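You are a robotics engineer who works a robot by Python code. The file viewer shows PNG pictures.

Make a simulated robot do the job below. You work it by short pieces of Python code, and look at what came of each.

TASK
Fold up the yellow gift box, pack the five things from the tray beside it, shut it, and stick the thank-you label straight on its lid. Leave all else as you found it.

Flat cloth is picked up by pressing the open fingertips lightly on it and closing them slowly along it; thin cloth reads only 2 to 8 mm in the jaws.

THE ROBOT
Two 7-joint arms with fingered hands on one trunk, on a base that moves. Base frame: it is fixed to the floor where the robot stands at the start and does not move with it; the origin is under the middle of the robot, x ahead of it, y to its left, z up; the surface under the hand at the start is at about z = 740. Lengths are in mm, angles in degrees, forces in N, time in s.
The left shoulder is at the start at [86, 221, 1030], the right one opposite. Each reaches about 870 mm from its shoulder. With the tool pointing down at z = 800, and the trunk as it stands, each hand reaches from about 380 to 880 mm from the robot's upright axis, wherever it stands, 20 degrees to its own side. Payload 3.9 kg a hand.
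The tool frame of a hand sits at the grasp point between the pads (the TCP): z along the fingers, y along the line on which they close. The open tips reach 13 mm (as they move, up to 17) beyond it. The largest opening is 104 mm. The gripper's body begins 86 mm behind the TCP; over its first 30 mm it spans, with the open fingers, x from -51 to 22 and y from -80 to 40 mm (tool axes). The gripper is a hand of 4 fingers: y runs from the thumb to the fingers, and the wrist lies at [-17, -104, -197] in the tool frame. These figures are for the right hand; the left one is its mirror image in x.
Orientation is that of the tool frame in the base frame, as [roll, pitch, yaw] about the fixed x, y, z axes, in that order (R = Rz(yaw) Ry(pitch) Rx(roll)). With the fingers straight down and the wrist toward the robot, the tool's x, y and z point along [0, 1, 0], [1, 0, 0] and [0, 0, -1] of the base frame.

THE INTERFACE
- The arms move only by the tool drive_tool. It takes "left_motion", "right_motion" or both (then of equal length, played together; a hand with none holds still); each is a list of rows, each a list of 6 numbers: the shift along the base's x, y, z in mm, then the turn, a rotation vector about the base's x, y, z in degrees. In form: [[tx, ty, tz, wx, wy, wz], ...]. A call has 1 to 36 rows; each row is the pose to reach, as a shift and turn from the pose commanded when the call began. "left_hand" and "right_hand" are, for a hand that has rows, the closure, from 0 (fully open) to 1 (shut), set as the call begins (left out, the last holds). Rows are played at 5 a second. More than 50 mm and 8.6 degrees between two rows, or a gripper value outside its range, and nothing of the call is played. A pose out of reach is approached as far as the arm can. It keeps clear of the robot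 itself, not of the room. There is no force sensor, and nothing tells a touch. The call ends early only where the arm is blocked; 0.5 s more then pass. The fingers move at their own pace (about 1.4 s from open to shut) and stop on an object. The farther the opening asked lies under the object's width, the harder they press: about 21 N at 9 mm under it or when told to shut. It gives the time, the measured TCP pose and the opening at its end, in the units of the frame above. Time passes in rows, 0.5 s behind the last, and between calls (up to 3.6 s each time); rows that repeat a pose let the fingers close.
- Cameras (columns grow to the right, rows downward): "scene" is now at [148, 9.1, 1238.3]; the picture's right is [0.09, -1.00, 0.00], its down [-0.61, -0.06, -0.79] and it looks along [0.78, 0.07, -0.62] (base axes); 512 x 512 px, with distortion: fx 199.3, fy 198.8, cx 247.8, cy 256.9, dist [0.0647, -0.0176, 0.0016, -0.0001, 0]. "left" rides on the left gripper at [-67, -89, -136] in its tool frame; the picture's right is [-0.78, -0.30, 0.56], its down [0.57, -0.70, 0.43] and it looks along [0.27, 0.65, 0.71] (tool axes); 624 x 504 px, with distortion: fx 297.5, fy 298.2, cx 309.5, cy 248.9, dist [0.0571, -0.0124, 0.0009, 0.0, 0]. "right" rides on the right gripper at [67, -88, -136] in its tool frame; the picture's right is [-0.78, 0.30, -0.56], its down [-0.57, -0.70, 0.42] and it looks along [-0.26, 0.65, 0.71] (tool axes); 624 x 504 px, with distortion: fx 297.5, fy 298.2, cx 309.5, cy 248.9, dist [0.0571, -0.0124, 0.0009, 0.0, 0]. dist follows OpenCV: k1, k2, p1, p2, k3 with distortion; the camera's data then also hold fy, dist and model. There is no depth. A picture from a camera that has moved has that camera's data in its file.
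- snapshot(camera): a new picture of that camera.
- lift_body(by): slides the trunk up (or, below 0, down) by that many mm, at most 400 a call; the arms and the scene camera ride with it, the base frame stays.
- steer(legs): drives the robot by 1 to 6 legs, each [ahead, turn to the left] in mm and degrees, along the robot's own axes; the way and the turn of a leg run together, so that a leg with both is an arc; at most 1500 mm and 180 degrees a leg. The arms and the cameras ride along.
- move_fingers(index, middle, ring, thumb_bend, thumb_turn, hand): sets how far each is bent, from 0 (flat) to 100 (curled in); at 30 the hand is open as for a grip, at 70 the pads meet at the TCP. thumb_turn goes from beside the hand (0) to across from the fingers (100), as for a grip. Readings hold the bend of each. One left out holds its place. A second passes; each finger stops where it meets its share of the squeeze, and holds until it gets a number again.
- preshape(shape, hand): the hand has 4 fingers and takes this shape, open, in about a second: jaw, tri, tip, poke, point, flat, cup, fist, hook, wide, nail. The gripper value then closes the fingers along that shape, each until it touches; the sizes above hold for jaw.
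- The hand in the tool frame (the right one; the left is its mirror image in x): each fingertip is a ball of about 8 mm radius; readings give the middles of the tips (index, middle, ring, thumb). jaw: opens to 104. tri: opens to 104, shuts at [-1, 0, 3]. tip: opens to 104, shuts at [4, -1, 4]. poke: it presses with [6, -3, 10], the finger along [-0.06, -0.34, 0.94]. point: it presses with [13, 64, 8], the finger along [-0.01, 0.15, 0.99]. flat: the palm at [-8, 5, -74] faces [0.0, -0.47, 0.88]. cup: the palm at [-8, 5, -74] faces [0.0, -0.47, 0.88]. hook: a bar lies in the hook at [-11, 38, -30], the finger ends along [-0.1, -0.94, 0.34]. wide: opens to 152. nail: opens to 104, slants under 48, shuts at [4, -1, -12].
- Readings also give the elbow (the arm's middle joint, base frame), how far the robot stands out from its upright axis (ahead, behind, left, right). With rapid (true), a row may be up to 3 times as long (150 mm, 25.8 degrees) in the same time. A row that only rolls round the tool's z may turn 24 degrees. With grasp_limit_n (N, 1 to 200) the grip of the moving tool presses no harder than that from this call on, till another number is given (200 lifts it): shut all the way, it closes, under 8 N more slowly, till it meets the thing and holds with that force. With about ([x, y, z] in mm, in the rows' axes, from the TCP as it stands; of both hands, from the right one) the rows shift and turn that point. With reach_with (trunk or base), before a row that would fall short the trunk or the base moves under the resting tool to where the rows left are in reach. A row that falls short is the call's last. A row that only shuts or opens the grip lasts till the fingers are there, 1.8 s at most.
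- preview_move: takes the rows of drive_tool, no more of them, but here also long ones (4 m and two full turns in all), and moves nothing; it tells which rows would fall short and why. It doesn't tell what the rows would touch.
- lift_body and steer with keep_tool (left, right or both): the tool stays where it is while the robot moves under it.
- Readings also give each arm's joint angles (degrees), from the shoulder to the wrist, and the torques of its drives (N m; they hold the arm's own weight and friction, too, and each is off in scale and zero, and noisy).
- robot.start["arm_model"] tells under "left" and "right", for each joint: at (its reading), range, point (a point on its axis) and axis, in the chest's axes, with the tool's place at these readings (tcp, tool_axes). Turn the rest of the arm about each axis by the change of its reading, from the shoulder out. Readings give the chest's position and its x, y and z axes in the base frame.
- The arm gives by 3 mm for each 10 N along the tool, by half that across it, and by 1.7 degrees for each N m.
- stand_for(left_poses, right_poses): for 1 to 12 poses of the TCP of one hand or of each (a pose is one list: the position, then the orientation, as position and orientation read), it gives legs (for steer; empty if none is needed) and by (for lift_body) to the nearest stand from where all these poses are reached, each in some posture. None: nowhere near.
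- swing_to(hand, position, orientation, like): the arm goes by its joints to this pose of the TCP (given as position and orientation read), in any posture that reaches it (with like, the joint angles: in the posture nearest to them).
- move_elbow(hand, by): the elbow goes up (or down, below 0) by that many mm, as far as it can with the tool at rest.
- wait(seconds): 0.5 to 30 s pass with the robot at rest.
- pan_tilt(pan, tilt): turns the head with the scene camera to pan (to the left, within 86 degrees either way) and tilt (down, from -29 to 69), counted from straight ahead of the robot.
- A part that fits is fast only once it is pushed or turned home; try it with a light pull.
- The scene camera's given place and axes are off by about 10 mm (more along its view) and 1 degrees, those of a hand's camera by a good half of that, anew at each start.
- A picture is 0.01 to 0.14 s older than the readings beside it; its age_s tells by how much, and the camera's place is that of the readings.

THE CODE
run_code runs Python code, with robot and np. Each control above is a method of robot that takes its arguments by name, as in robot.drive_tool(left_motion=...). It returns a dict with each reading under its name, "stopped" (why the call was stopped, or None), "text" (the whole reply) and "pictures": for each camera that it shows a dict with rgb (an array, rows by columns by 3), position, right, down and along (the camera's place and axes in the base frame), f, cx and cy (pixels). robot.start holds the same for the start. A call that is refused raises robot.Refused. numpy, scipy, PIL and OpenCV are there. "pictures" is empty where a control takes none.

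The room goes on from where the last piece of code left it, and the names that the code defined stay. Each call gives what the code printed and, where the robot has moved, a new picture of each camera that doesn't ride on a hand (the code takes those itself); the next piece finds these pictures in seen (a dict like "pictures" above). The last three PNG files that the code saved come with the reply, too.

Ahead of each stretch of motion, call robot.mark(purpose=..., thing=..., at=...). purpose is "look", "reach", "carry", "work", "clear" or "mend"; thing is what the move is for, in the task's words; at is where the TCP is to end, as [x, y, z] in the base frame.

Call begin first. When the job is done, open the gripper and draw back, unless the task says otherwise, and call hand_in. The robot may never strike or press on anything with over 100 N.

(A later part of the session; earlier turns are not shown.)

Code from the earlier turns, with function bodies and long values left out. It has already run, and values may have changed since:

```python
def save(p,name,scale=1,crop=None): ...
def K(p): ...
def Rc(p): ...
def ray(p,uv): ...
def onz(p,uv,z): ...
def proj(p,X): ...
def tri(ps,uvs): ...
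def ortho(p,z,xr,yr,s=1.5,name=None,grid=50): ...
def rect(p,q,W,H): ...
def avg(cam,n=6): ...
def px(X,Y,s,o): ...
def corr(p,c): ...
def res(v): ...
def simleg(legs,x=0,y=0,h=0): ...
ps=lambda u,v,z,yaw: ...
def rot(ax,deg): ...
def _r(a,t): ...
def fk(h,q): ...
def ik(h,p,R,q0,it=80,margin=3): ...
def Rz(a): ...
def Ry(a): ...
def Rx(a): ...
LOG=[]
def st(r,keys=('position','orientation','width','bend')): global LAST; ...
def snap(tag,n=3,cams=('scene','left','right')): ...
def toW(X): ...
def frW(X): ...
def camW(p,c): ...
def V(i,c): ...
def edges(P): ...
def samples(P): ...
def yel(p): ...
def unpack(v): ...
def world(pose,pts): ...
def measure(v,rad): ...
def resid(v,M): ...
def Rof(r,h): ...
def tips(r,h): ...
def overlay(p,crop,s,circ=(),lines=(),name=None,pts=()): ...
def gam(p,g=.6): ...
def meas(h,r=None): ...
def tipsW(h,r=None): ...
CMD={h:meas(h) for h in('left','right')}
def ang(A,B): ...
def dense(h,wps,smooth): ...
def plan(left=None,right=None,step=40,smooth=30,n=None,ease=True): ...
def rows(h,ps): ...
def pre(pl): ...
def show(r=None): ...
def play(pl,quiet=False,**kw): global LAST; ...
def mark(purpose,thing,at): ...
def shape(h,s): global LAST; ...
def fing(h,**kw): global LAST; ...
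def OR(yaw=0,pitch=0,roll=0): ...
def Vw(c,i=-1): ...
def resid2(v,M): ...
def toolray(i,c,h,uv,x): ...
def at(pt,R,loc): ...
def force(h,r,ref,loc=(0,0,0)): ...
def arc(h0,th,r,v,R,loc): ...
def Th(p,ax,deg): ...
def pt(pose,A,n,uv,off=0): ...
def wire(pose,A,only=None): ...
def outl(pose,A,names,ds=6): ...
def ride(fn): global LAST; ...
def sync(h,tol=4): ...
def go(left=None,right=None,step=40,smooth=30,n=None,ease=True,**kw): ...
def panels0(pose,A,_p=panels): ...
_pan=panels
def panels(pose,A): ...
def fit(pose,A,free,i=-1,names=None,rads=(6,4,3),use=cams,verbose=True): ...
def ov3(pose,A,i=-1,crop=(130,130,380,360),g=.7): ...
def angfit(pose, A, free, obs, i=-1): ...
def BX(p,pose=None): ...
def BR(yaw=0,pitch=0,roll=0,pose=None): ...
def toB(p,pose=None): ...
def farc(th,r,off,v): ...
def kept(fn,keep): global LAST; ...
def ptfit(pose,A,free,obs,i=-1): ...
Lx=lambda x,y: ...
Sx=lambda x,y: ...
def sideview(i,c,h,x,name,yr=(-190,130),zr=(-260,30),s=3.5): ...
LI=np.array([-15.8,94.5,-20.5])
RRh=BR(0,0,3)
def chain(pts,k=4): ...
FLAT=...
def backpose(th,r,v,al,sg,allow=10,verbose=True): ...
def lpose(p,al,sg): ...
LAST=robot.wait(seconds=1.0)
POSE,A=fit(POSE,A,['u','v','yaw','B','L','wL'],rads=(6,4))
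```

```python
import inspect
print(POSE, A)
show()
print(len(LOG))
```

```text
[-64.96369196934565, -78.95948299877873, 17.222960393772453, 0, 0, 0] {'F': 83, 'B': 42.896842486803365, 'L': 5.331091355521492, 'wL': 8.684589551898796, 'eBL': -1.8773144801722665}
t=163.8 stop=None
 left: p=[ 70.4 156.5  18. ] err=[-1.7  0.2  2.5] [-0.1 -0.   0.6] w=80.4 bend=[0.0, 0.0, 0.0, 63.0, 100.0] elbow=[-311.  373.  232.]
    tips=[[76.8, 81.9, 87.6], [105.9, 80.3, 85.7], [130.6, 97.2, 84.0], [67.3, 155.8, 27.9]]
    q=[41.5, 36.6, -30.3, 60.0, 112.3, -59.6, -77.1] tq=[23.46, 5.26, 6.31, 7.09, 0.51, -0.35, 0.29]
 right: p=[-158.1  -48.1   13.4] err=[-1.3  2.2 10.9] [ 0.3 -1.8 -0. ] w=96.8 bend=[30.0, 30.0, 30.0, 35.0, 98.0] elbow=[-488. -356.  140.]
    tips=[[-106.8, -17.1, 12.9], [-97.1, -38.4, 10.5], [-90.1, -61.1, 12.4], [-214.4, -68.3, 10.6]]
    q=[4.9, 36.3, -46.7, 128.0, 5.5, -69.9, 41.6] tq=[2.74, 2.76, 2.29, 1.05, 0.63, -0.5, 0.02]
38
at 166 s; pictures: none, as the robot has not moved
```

```python
snap('resume',2)
ov3(POSE,A)
print(FLAT.round(0)); print(LI)
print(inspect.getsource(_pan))
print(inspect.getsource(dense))
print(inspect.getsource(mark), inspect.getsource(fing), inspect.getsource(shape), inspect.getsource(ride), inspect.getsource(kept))
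```

```text
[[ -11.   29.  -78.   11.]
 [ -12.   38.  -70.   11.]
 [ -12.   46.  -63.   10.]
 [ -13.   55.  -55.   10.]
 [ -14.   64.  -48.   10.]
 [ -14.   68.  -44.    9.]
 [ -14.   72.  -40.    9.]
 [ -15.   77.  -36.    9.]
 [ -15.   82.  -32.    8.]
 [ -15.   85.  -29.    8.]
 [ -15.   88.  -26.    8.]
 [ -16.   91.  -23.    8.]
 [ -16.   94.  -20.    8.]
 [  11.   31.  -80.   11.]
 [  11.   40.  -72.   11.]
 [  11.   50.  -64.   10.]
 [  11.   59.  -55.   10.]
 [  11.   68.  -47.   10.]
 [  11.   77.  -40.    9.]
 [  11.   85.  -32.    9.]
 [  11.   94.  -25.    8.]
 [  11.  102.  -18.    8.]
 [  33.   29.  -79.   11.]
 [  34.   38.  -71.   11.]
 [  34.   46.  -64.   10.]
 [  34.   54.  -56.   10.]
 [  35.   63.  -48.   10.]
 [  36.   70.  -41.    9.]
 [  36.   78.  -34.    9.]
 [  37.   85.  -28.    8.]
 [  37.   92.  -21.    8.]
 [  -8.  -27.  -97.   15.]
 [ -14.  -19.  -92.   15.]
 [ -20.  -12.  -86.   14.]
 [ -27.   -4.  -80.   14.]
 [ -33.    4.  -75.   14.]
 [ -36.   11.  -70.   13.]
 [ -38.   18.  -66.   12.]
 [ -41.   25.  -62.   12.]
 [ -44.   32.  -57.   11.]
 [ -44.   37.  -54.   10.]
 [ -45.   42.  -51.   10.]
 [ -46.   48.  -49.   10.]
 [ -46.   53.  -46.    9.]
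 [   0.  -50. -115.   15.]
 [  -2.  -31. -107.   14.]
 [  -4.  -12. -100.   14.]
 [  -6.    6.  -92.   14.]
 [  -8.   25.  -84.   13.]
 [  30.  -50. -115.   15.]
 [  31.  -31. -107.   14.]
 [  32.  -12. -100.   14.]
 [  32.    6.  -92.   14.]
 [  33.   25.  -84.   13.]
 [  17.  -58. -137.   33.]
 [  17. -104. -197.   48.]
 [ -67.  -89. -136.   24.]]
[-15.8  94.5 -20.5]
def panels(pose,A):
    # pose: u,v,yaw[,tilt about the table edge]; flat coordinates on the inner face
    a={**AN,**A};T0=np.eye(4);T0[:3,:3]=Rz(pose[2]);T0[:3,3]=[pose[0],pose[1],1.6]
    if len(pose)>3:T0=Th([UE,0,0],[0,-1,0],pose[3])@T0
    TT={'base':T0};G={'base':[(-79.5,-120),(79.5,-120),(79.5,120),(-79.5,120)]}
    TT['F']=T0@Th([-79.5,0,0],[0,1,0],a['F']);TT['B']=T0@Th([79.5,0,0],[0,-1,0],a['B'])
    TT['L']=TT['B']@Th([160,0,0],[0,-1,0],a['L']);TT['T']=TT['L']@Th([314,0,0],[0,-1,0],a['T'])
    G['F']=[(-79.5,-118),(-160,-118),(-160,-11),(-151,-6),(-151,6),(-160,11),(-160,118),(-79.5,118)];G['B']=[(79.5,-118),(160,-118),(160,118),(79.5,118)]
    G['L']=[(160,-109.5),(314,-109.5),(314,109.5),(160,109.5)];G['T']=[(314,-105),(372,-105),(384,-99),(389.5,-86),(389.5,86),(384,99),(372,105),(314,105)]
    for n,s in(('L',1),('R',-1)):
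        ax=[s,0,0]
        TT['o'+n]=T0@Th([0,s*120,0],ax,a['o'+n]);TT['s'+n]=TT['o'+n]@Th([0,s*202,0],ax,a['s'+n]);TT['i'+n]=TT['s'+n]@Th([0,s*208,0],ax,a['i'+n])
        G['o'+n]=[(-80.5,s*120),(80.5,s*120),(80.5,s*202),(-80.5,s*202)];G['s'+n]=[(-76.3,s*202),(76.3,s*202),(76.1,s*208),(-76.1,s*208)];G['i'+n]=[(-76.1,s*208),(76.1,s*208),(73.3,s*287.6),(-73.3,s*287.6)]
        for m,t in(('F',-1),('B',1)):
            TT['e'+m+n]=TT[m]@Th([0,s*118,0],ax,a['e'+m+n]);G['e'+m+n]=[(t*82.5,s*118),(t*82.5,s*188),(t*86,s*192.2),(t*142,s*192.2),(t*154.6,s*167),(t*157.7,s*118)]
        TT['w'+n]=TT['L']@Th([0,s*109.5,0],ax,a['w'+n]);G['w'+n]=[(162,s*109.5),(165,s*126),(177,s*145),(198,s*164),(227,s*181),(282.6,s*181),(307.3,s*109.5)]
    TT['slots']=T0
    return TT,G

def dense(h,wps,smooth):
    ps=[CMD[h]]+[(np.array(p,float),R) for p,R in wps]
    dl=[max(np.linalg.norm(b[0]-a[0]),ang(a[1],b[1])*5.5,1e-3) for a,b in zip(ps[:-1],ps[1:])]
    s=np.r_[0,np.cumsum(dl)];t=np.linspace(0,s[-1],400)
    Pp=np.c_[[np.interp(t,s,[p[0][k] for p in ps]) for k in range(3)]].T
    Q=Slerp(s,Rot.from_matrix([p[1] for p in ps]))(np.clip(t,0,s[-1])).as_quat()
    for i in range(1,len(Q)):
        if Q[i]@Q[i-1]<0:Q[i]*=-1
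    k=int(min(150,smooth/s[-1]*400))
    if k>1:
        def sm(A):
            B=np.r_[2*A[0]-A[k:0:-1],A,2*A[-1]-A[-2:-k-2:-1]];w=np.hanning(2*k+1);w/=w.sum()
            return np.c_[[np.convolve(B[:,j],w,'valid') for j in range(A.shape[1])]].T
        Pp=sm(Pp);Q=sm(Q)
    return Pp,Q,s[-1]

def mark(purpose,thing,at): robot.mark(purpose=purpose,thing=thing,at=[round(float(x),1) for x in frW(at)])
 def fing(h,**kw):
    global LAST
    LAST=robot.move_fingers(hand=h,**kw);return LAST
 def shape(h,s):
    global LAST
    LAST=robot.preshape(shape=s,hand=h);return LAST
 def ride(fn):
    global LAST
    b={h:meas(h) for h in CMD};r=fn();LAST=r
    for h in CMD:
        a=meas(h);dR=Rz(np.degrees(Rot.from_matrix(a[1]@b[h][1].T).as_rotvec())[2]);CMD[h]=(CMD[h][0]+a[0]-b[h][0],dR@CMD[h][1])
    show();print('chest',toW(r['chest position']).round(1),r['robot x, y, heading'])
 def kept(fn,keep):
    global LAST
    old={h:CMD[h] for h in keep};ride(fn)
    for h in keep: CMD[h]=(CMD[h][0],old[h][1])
at 170 s; pictures: a.png, b.png, c.png
```

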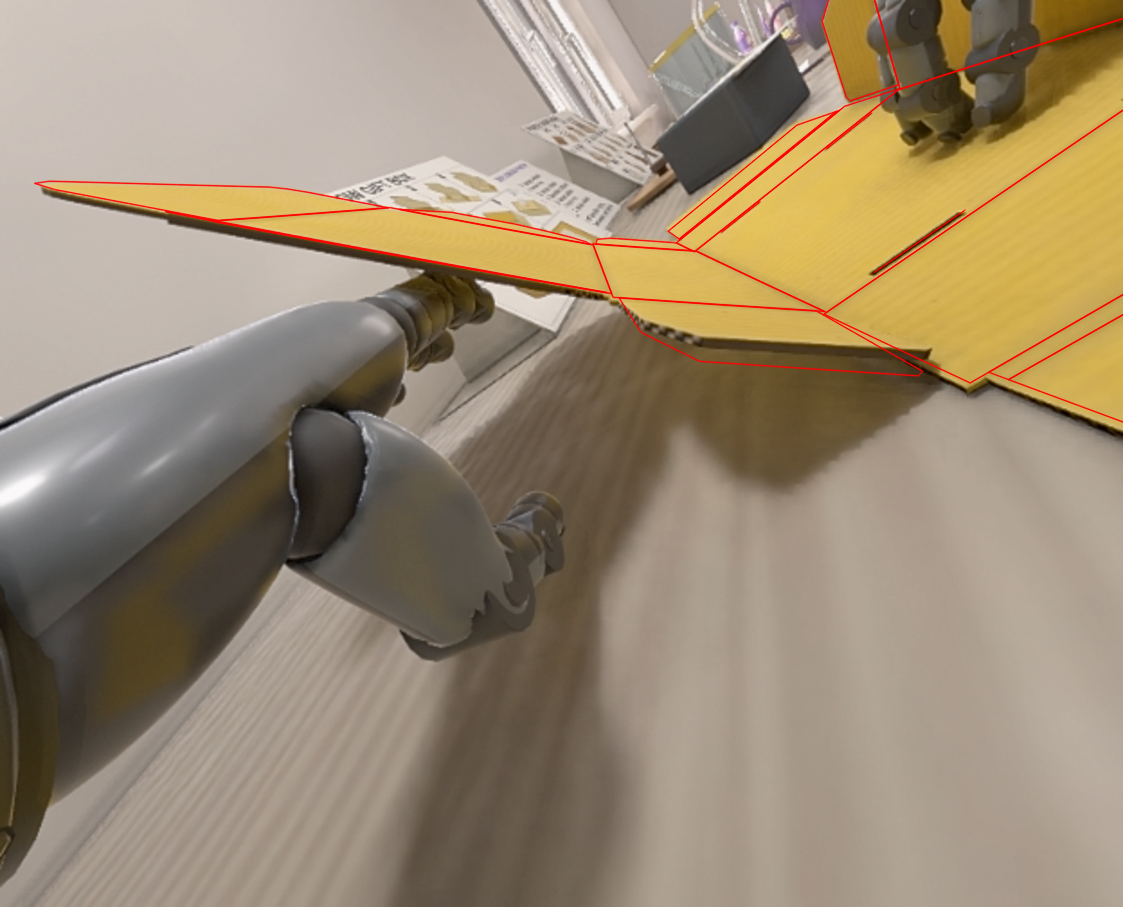

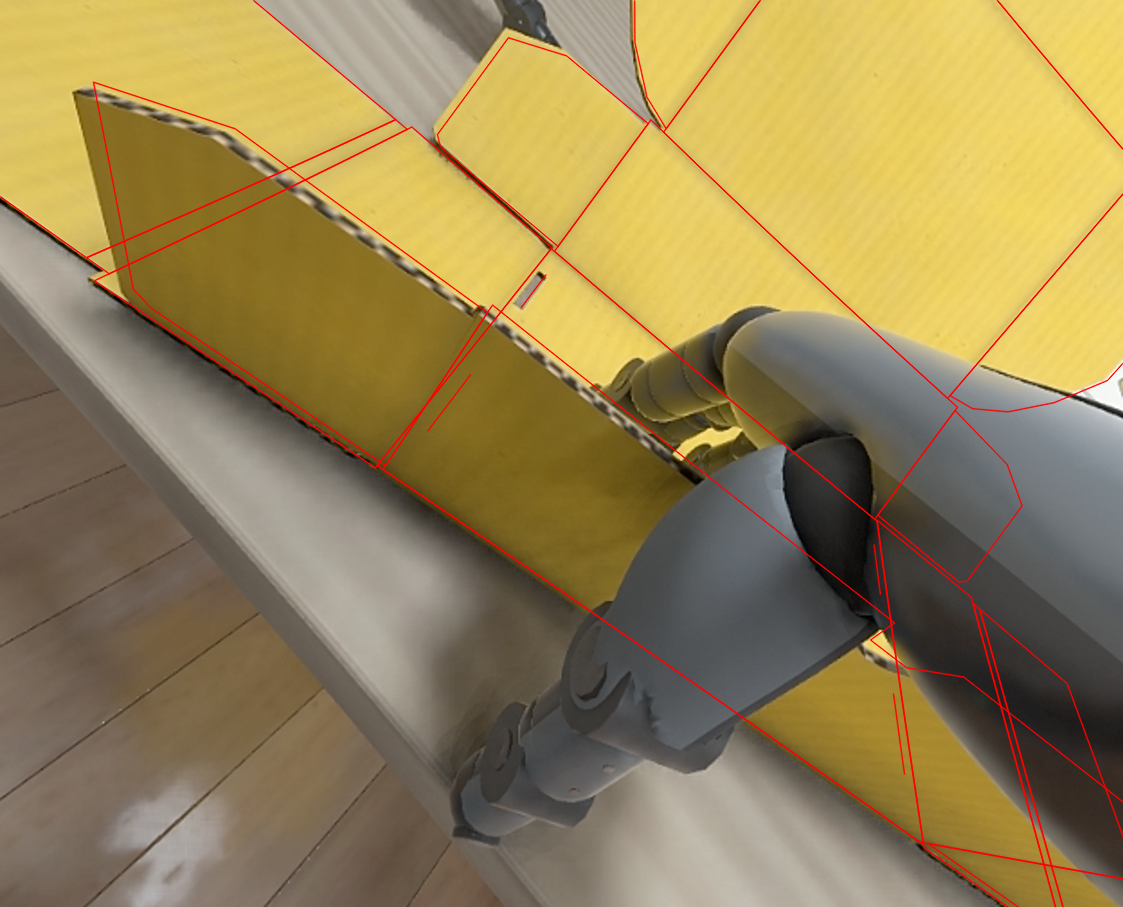

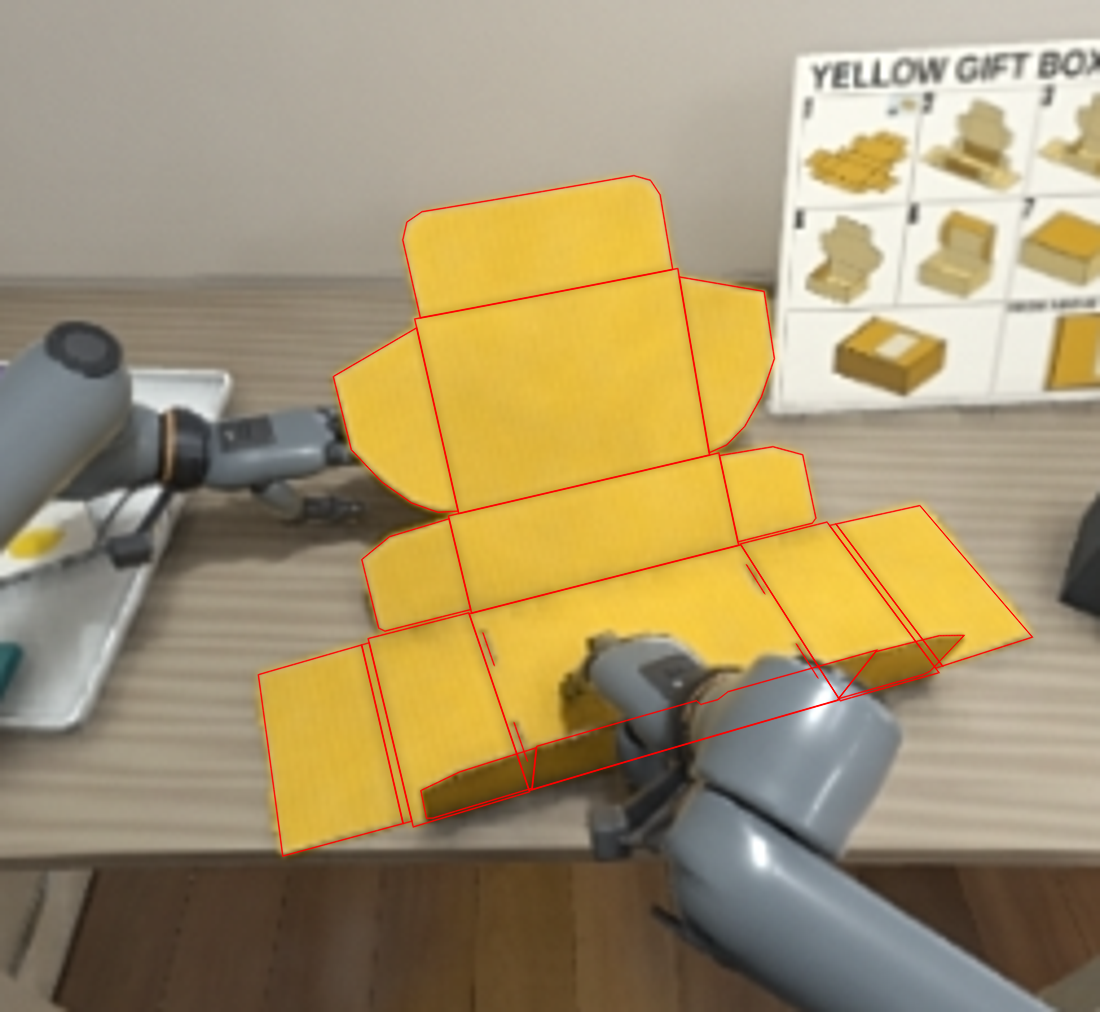

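```python
p,R=meas('left');print([((t-p)@R).round(1) for t in tipsW('left')])
th_chain=np.array([[-8,-27,-97,15],[-7,-30,-84,16],[-6,-31,-70,16],[-5,-30,-57,14],[-4,-27,-45,12],[-4,-22,-35,11],[-4,-17,-27,10],[-3,-11,-21,10],[-3,-6,-17,9],[-3,-2,-13,9],[-3,1,-11,8],[-3,3,-10,8],[-3,4,-9,8]],float)
FLAT[31:44]=th_chain
C=V(-1,'left')
def circ(C,Sp,p,R):
    L=[]
    for s_ in Sp:
        c=p+R@s_[:3];d=c-C['position'] if 'position' in C else None
        L.append(c)
    return L
print(C.keys())
for th,r,vv,al,sg in [(43,135,112,2,14),(55,125,108,6,12),(65,112,100,10,10),(68,105,75,13,10),(72,100,50,15,10),(90,85,48,15,14),(110,76,48,12,22),(125,73,48,10,28),(139,72,48,8,34)]:
    backpose(th,r,vv,al,sg)
```

```text
[array([-16.9,  97.1, -27. ]), array([ 10.3, 105.5, -20.4]), array([ 39. ,  97.2, -22.9]), array([-3.2,  4.4, -8.8])]
dict_keys(['position', 'right', 'down', 'along', 'f', 'cx', 'cy', 'fy', 'dist', 'model', 'age_s', 'rgb'])
th 43 contact#11 r=136 v=116 shift 9 minz 25 camz 78 idx [184. 112.  86.]
th 55 contact#11 r=126 v=112 shift 9 minz 34 camz 82 idx [159. 108.  98.]
th 65 contact#12 r=112 v=100 shift 9 minz 32 camz 75 idx [135. 100.  99.]
th 68 contact#12 r=105 v=75 shift 9 minz 28 camz 72 idx [127.  75.  95.]
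th 72 contact#12 r=100 v=50 shift 9 minz 27 camz 70 idx [119.  50.  93.]
th 90 contact#12 r=85 v=48 shift 9 minz 25 camz 78 idx [88. 48. 86.]
th 110 contact#12 r=76 v=48 shift 9 minz 26 camz 97 idx [62. 48. 75.]
th 125 contact#12 r=73 v=48 shift 9 minz 25 camz 110 idx [45. 48. 66.]
th 139 contact#12 r=72 v=48 shift 9 minz 23 camz 120 idx [31. 48. 55.]
at 170 s; pictures: none, as the robot has not moved
```

```python
for k0,k1,tip in[(0,13,[-16.5,96.5,-24]),(13,22,[10.7,104.5,-20]),(22,31,[38,95,-23])]:
    d_=np.array(tip)-FLAT[k1-1,:3];FLAT[k0:k1,:3]+=np.linspace(0,1,k1-k0)[:,None]*d_
LI=FLAT[12,:3].copy()
wl=[backpose(*a) for a in [(55,125,106,6,12),(65,112,92,10,10),(75,100,74,13,10),(90,86,58,15,14)]]
pR,RR=CMD['right']
RR2=Rz(POSE[2])@Ry(2.5)@Rz(-POSE[2])@RR
print('now',CMD['left'][0],wl[0][0]); print(RR.round(2),RR2.round(2))
mark('work','back wall of the gift box',wl[-1][0])
ref=LAST
pl=plan(left=wl,step=22,smooth=25);n=len(pl['left'])
pl['right']=[(pR+[0,0,-1.0*min(1,(i+1)/2)],RR2) for i in range(n)]
print(pre(pl)[:100]);play(pl)
snap('back90',2)
POSE2,A2=fit(POSE,{**A,'B':90,'L':0,'wL':0,'eBL':0},['u','v','yaw','B','L'])
ov3(POSE2,A2,crop=(110,90,380,360))
print(force('right',LAST,ref,(0,60,0)),force('left',LAST,ref,LI))
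```

```text
th 55 contact#12 r=125 v=106 shift 9 minz 30 camz 78 idx [159. 106.  98.]
th 65 contact#12 r=112 v=92 shift 9 minz 28 camz 71 idx [135.  92.  99.]
th 75 contact#12 r=100 v=74 shift 9 minz 25 camz 68 idx [114.  74.  95.]
th 90 contact#12 r=86 v=58 shift 9 minz 22 camz 75 idx [88. 58. 87.]
now [ 72.15706988 156.32425441  15.53451166] [ 57.36452122 142.65256825  29.19720792]
[[-0.33  0.94 -0.02]
 [ 0.94  0.34  0.05]
 [ 0.05 -0.   -1.  ]] [[-0.33  0.94 -0.06]
 [ 0.94  0.34  0.04]
 [ 0.05 -0.04 -1.  ]]
every row is in reach
left fingertips at the last pose, as now bent (base frame): [[497.0, 256.0, 83
!! time_s: 173.0
left_position: [498.9, 329.0, 764.1]
left_orientation: [151.6, 0.4, 10.5]
left_width: 81.8
left_shape: fingers
left_bend: [0.0, 0.0, 0.0, 63.0, 100.0]
left_fingertips: [[-17.0, 98.4, -28.4], [10.3, 105.5, -20.4], [39.0, 97.2, -22.9], [-3.2, 4.4, -8.8]]
left_joint angles: [42.1, 33.8, -35.3, 66.9, 112.8, -64.8, -77.8]
left_joint torques: [21.38, 4.05, 5.8, 7.19, 0.4, -0.56, 0.24]
left_elbow: [144.9, 566.2, 961.8]
right_position: [346.7, 184.0, 755.2]
right_orientation: [179.8, -2.7, 117.0]
right_width: 96.8
right_shape: jaw
right_bend: [30.0, 30.0, 30.0, 35.0, 98.0]
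right_fingertips: [[11.9, 58.6, 2.9], [-11.5, 60.6, 4.3], [-35.1, 59.6, 1.2], [-0.2, -59.9, 0.9]]
right_joint angles: [6.2, 35.8, -46.5, 127.6, 7.4, -72.1, 41.4]
right_joint torques: [1.33, 3.45, 1.27, -0.83, 1.2, -1.14, 0.09]
right_elbow: [65.9, -161.8, 879.9]
left joints allow a turn about the tool's z of: [40.0, -40.0]
right joints allow a turn about the tool's z of: [80.0, -240.0]
trunk travel left (down, up): [-576.0, 364.0]
robot x, y, heading: [-102.4, 194.2, 7.5]
stands out: [666.0, 235.0, 421.0, 450.0]
chest position: [-103.9, 192.8, 1123.3]
chest axes: [[0.9925, 0.1223, 0.0023], [-0.1223, 0.9925, -0.0002], [-0.0023, -0.0001, 1.0]]
head pan, tilt: [0.0, 50.0]
t=173.0 stop=None
 left: p=[14.1 74.9 23.1] err=[-1.9 -2.2  2.6] [-0.4  0.4  0.7] w=81.8 bend=[0.0, 0.0, 0.0, 63.0, 100.0] elbow=[-306.  357.  221.]
    tips=[[1.4, 1.1, 95.0], [29.1, -7.5, 91.2], [57.4, 2.4, 89.2], [11.0, 75.1, 33.0]]
    q=[42.1, 33.8, -35.3, 66.9, 112.8, -64.8, -77.8] tq=[21.38, 4.05, 5.8, 7.19, 0.4, -0.56, 0.24]
 right: p=[-155.8  -48.8   14.2] err=[ 0.9  1.5 12.7] [ 0.5 -2.7 -0.2] w=96.8 bend=[30.0, 30.0, 30.0, 35.0, 98.0] elbow=[-480. -355.  139.]
    tips=[[-104.6, -18.0, 12.1], [-94.9, -39.3, 9.6], [-88.0, -62.0, 11.6], [-212.3, -68.9, 13.1]]
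    q=[6.2, 35.8, -46.5, 127.6, 7.4, -72.1, 41.4] tq=[1.33, 3.45, 1.27, -0.83, 1.2, -1.14, 0.09]
Traceback (most recent call last):
  File "code65", line 12, in <module>
    print(pre(pl)[:100]);play(pl)
                         ~~~~^^^^
  File "code12", line 60, in play
    print('!!',r['text']);show();raise RuntimeError('stopped')
                                 ^^^^^^^^^^^^^^^^^^^^^^^^^^^^^
RuntimeError: stopped
at 173 s; pictures: scene
```

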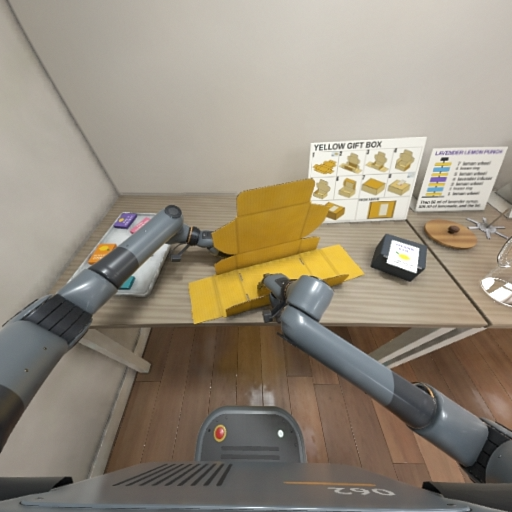

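```python
TOL=18
def play(pl,quiet=False,**kw):
    global LAST
    n=len(next(iter(pl.values())))
    for i in range(0,n,36):
        r=robot.drive_tool(**{h+'_motion':rows(h,ps[i:i+36]) for h,ps in pl.items()},**(kw if i==0 else {}));LAST=r
        for h,ps in pl.items():CMD[h]=ps[i:i+36][-1]
        bad=r['stopped'] or any(np.linalg.norm(meas(h)[0]-CMD[h][0])>TOL for h in pl)
        if bad:
            print('!!',r['text'][:300]);show();raise RuntimeError('stopped')
    if not quiet:show()
    return r
snap('back90',2)
POSE2,A2=fit(POSE,{**A,'B':88,'L':0,'wL':0,'eBL':0},['u','v','yaw','B','L'])
ov3(POSE2,A2,crop=(130,130,380,360))
print(force('right',LAST,ref,(0,60,0)),force('left',LAST,ref,LI))
```

```text
{'u': -64.6, 'v': -80.1, 'yaw': 17.1, 'B': 88.8, 'L': 3.6} {'scene': 287, 'left': 236, 'right': 38} med 0.42
[-0.2  0.2  4.3] [0.8 1.7 1.5]
at 178 s; pictures: a.png, b.png, c.png
```

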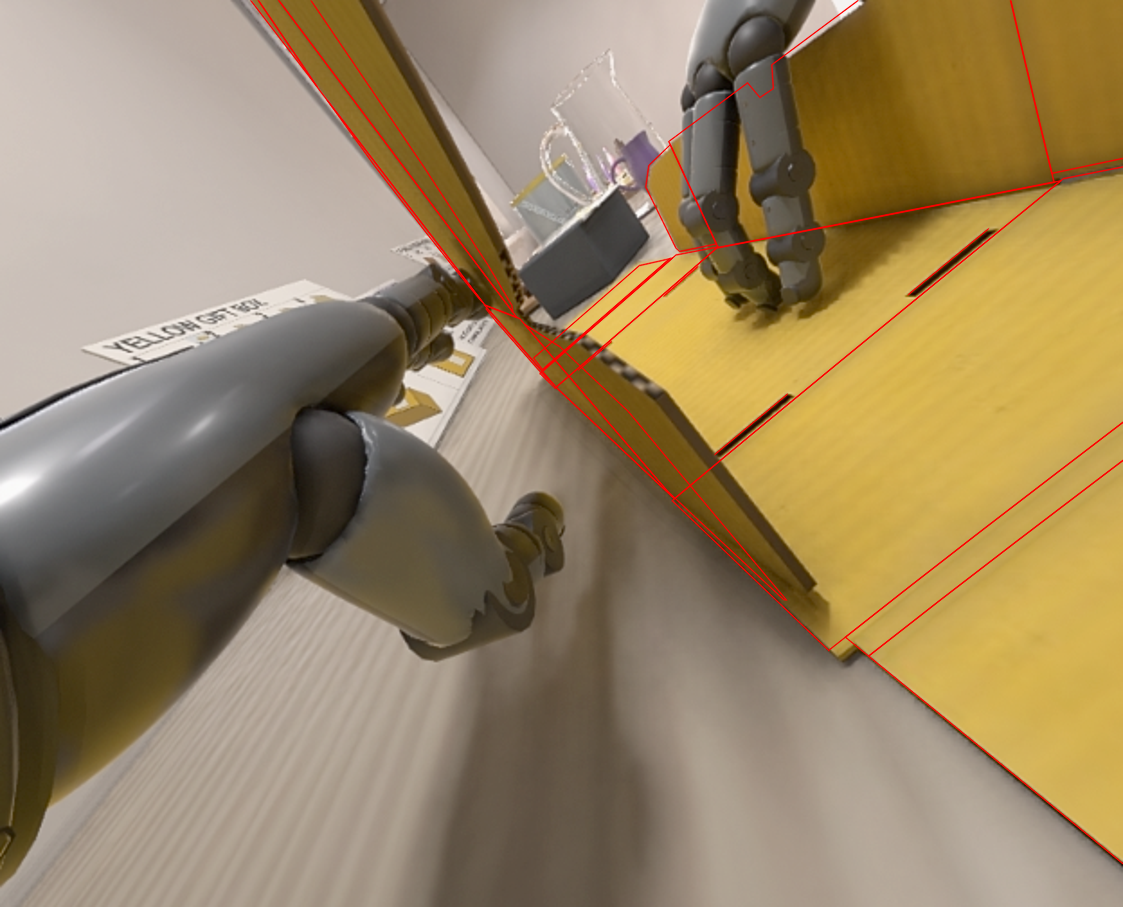

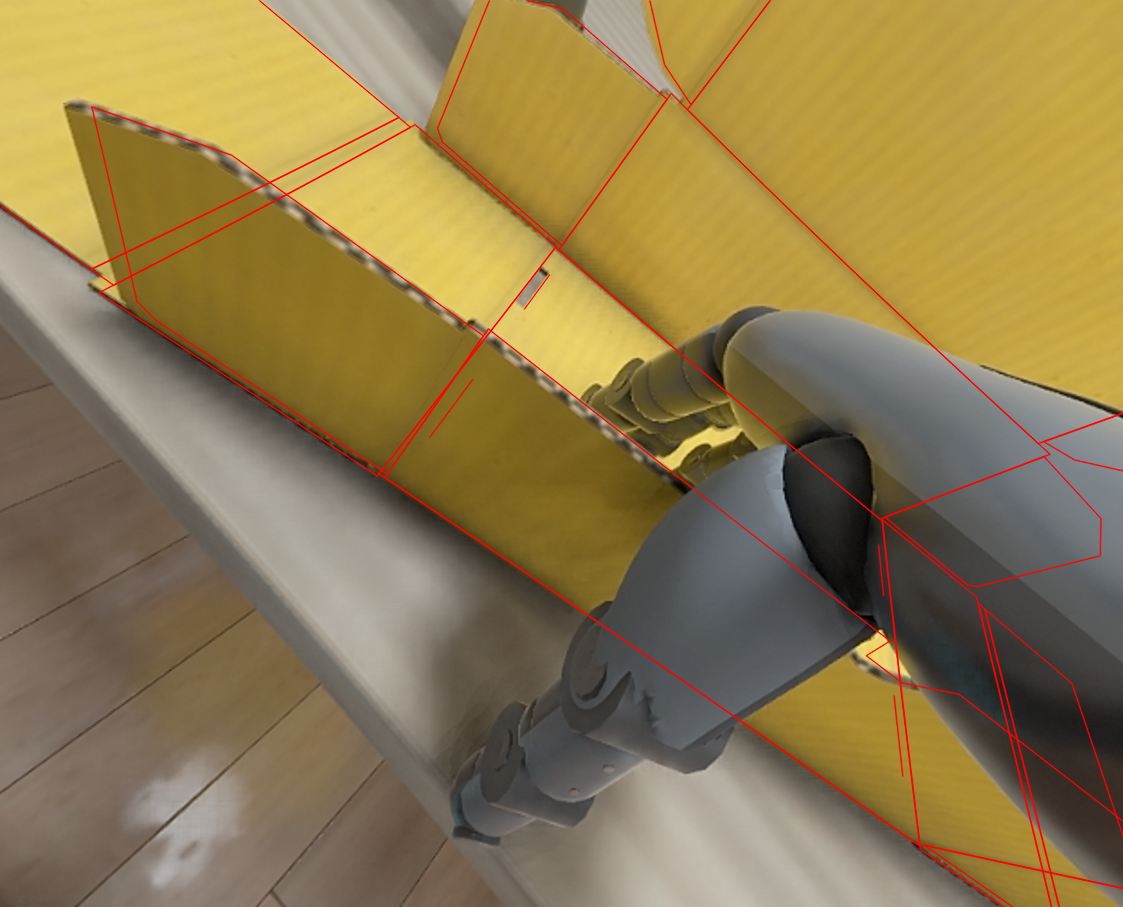

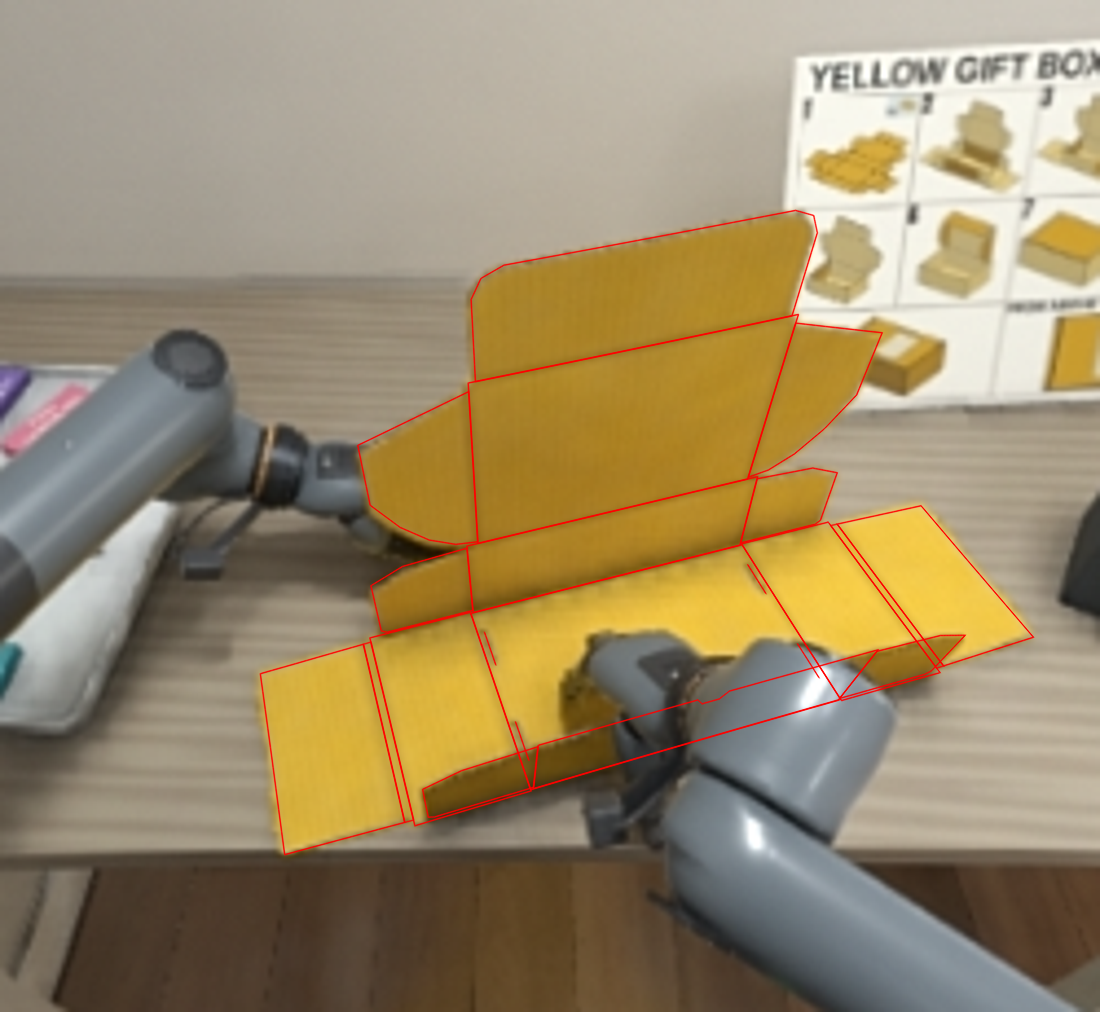

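```python
POSE=POSE2
wl=[backpose(*a) for a in [(100,79,53,14,18),(112,74,50,12,23),(125,71,50,10,29),(138,70,50,9,34)]]
mark('work','back wall of the gift box',wl[-1][0])
go(left=wl,step=22,smooth=25)
snap('back138',2)
POSE2,A2=fit(POSE,{**A,'B':136,'L':-5,'wL':0,'eBL':0},['u','v','yaw','B','L','T'])
ov3(POSE2,A2,crop=(130,130,380,360))
print(force('right',LAST,ref,(0,60,0)),force('left',LAST,ref,LI))
```

```text
th 100 contact#12 r=79 v=53 shift 9 minz 21 camz 83 idx [75. 53. 80.]
th 112 contact#12 r=74 v=50 shift 9 minz 21 camz 94 idx [60. 50. 73.]
th 125 contact#12 r=71 v=50 shift 9 minz 21 camz 108 idx [46. 50. 64.]
th 138 contact#12 r=70 v=50 shift 9 minz 19 camz 116 idx [34. 50. 55.]
t=180.9 stop=None
 left: p=[-40.2  72.4  23.2] err=[3.9 1.3 5.9] [-0.2 -0.7  1. ] w=78.7 bend=[0.0, 0.0, 0.0, 82.0, 100.0] elbow=[-323.  412.  246.]
    tips=[[-42.9, -21.2, 64.0], [-14.3, -26.1, 58.8], [12.6, -13.1, 60.4], [-44.2, 67.1, 34.2]]
    q=[40.9, 47.4, -50.4, 98.0, 88.4, -51.6, -40.8] tq=[13.17, 2.2, 2.01, 7.91, 1.11, -2.19, 0.62]
 right: p=[-155.3  -48.7   13.9] err=[ 1.4  1.6 12.4] [ 0.5 -2.6 -0.2] w=95.9 bend=[30.0, 30.0, 30.0, 35.0, 98.0] elbow=[-480. -355.  139.]
    tips=[[-104.0, -17.8, 11.7], [-94.5, -38.6, 9.8], [-87.5, -61.8, 11.2], [-211.7, -68.7, 12.9]]
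    q=[6.2, 35.8, -46.5, 127.7, 7.5, -72.1, 41.4] tq=[1.65, 3.33, 1.49, -0.95, 1.13, -1.25, 0.06]
{'u': -65.5, 'v': -78.4, 'yaw': 17.6, 'B': 134.1, 'L': -0.1, 'T': -0.7} {'scene': 319, 'left': 125, 'right': 89} med 0.32
[0.  0.8 4.1] [ 3.8  6.4 10.2]
at 184 s; pictures: scene, a.png, b.png, c.png
```

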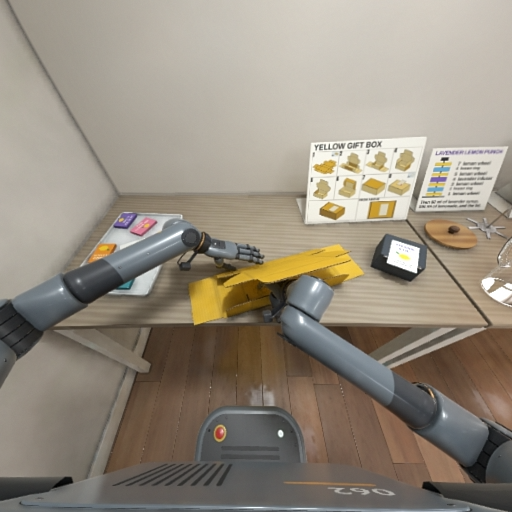

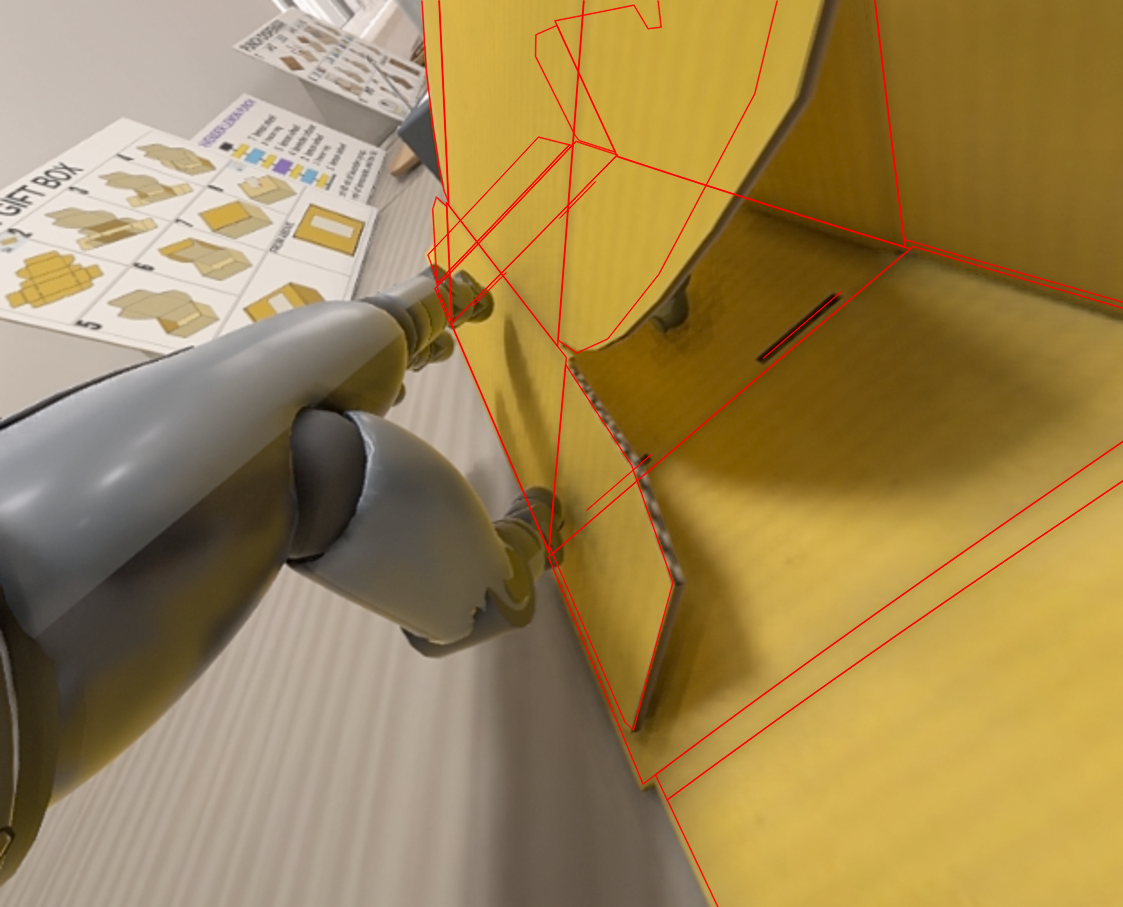

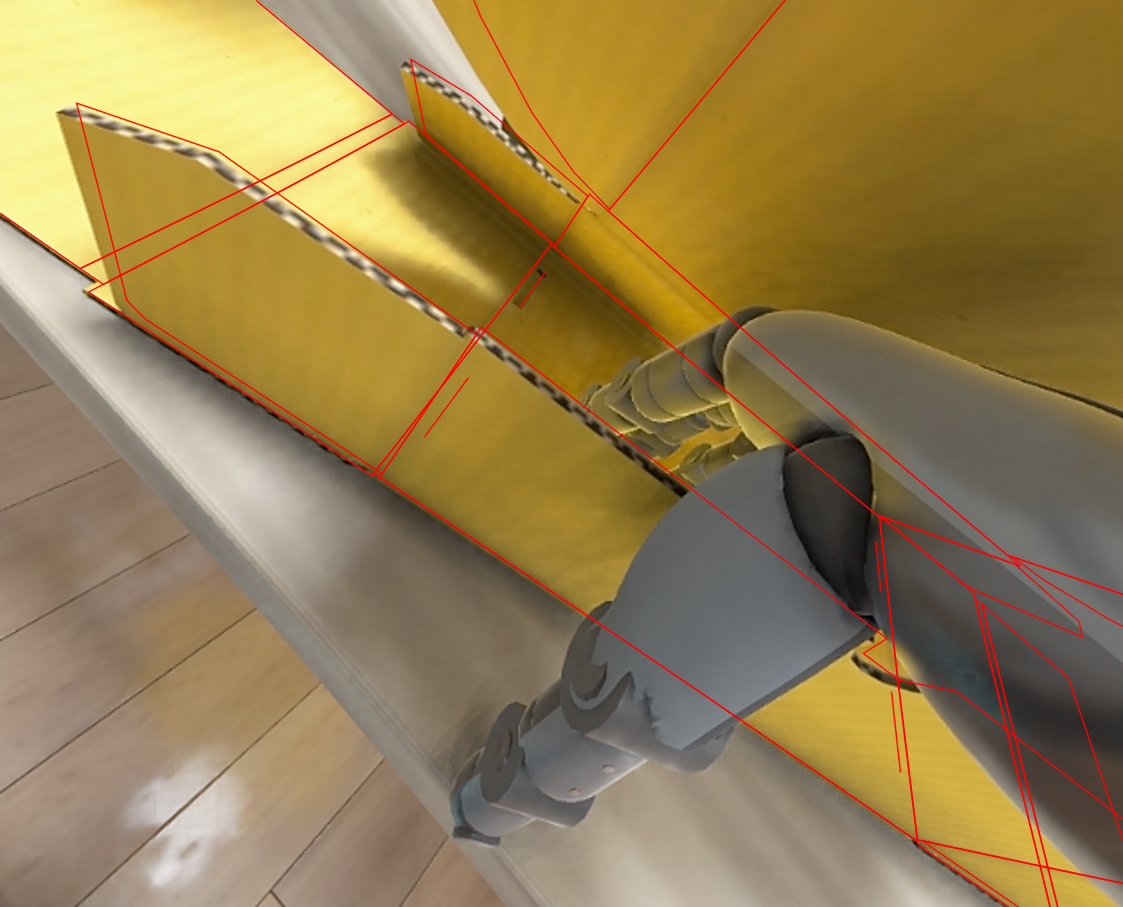

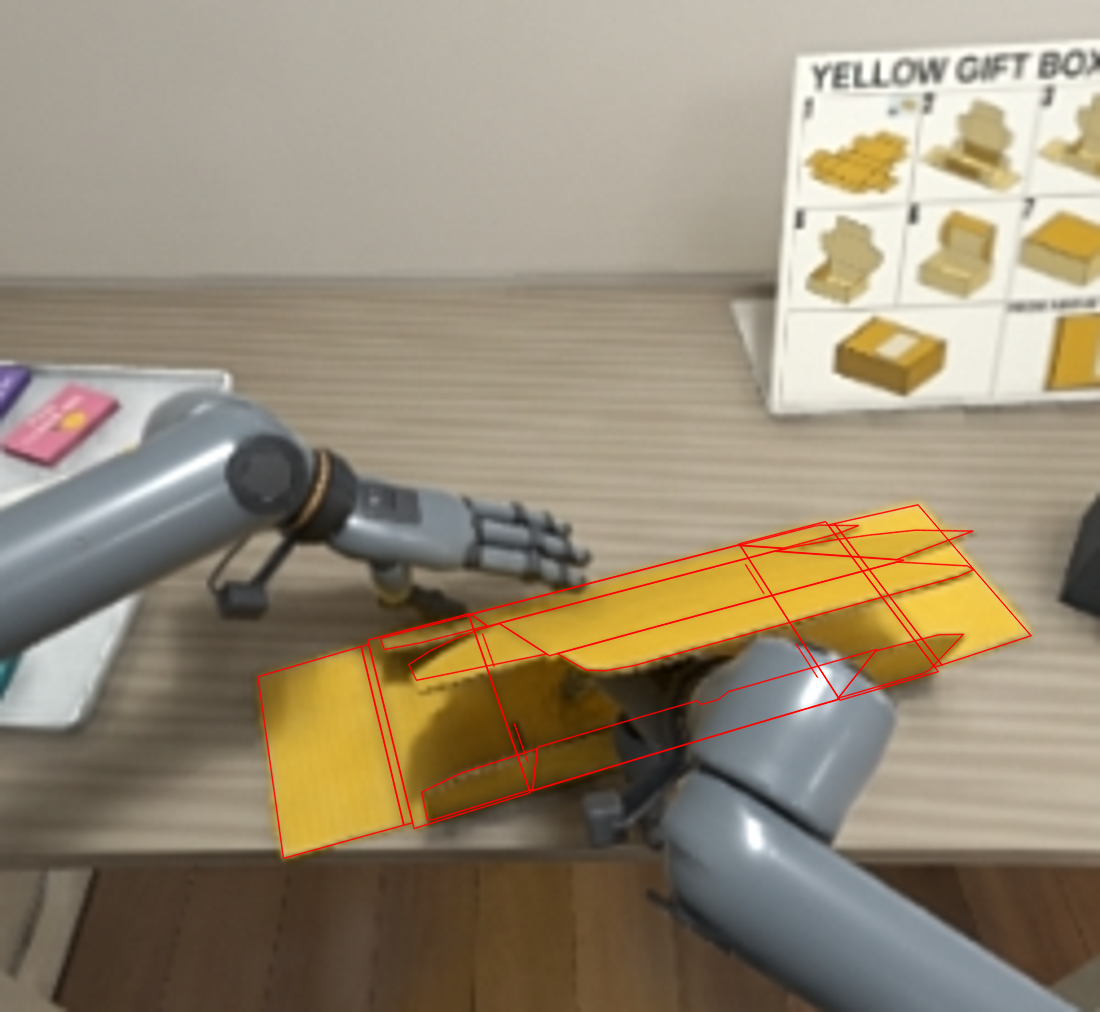

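```python
POSE=POSE2
wl=[backpose(143,70,50,9,35)]
mark('work','back wall of the gift box',wl[-1][0])
go(left=wl,n=2)
snap('back143',2)
POSE2,A2=fit(POSE,{**A2,'B':138,'wL':8},['u','v','yaw','B','L','T','wL'])
ov3(POSE2,A2,crop=(130,130,380,360))
print(force('right',LAST,ref,(0,60,0)),force('left',LAST,ref,LI))
```

```text
th 143 contact#43 r=32 v=137 shift 9 minz 16 camz 115 idx [29. 50. 51.]
t=186.2 stop=None
 left: p=[-46.1  71.6  22. ] err=[ 4.1 -0.7  7. ] [-0.4 -0.8  1.1] w=78.8 bend=[0.0, 0.0, 0.0, 82.0, 100.0] elbow=[-327.  413.  245.]
    tips=[[-48.0, -22.6, 61.5], [-19.3, -27.2, 56.1], [7.5, -14.0, 57.9], [-47.2, 67.2, 33.9]]
    q=[40.5, 48.1, -50.9, 99.7, 86.8, -51.3, -38.8] tq=[10.56, 2.25, 0.22, 7.85, 1.27, -2.81, 0.59]
 right: p=[-156.9  -49.6   14.2] err=[-0.2  0.7 12.7] [ 0.5 -2.7 -0.2] w=97.0 bend=[30.0, 30.0, 30.0, 35.0, 98.0] elbow=[-480. -355.  139.]
    tips=[[-105.7, -18.7, 12.1], [-97.9, -40.4, 9.2], [-89.1, -62.7, 11.6], [-213.4, -69.6, 13.1]]
    q=[6.2, 35.8, -46.5, 127.8, 7.3, -72.2, 41.5] tq=[1.03, 3.6, 1.31, -1.97, 1.01, -1.0, 0.08]
{'u': -66.0, 'v': -78.2, 'yaw': 18.4, 'B': 135.6, 'L': 4.2, 'T': 0.4, 'wL': 4.9} {'scene': 306, 'left': 124, 'right': 73} med 0.31
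[-3.8 -0.6  6.6] [ 5.   7.3 13.3]
at 190 s; pictures: scene, a.png, b.png, c.png
```

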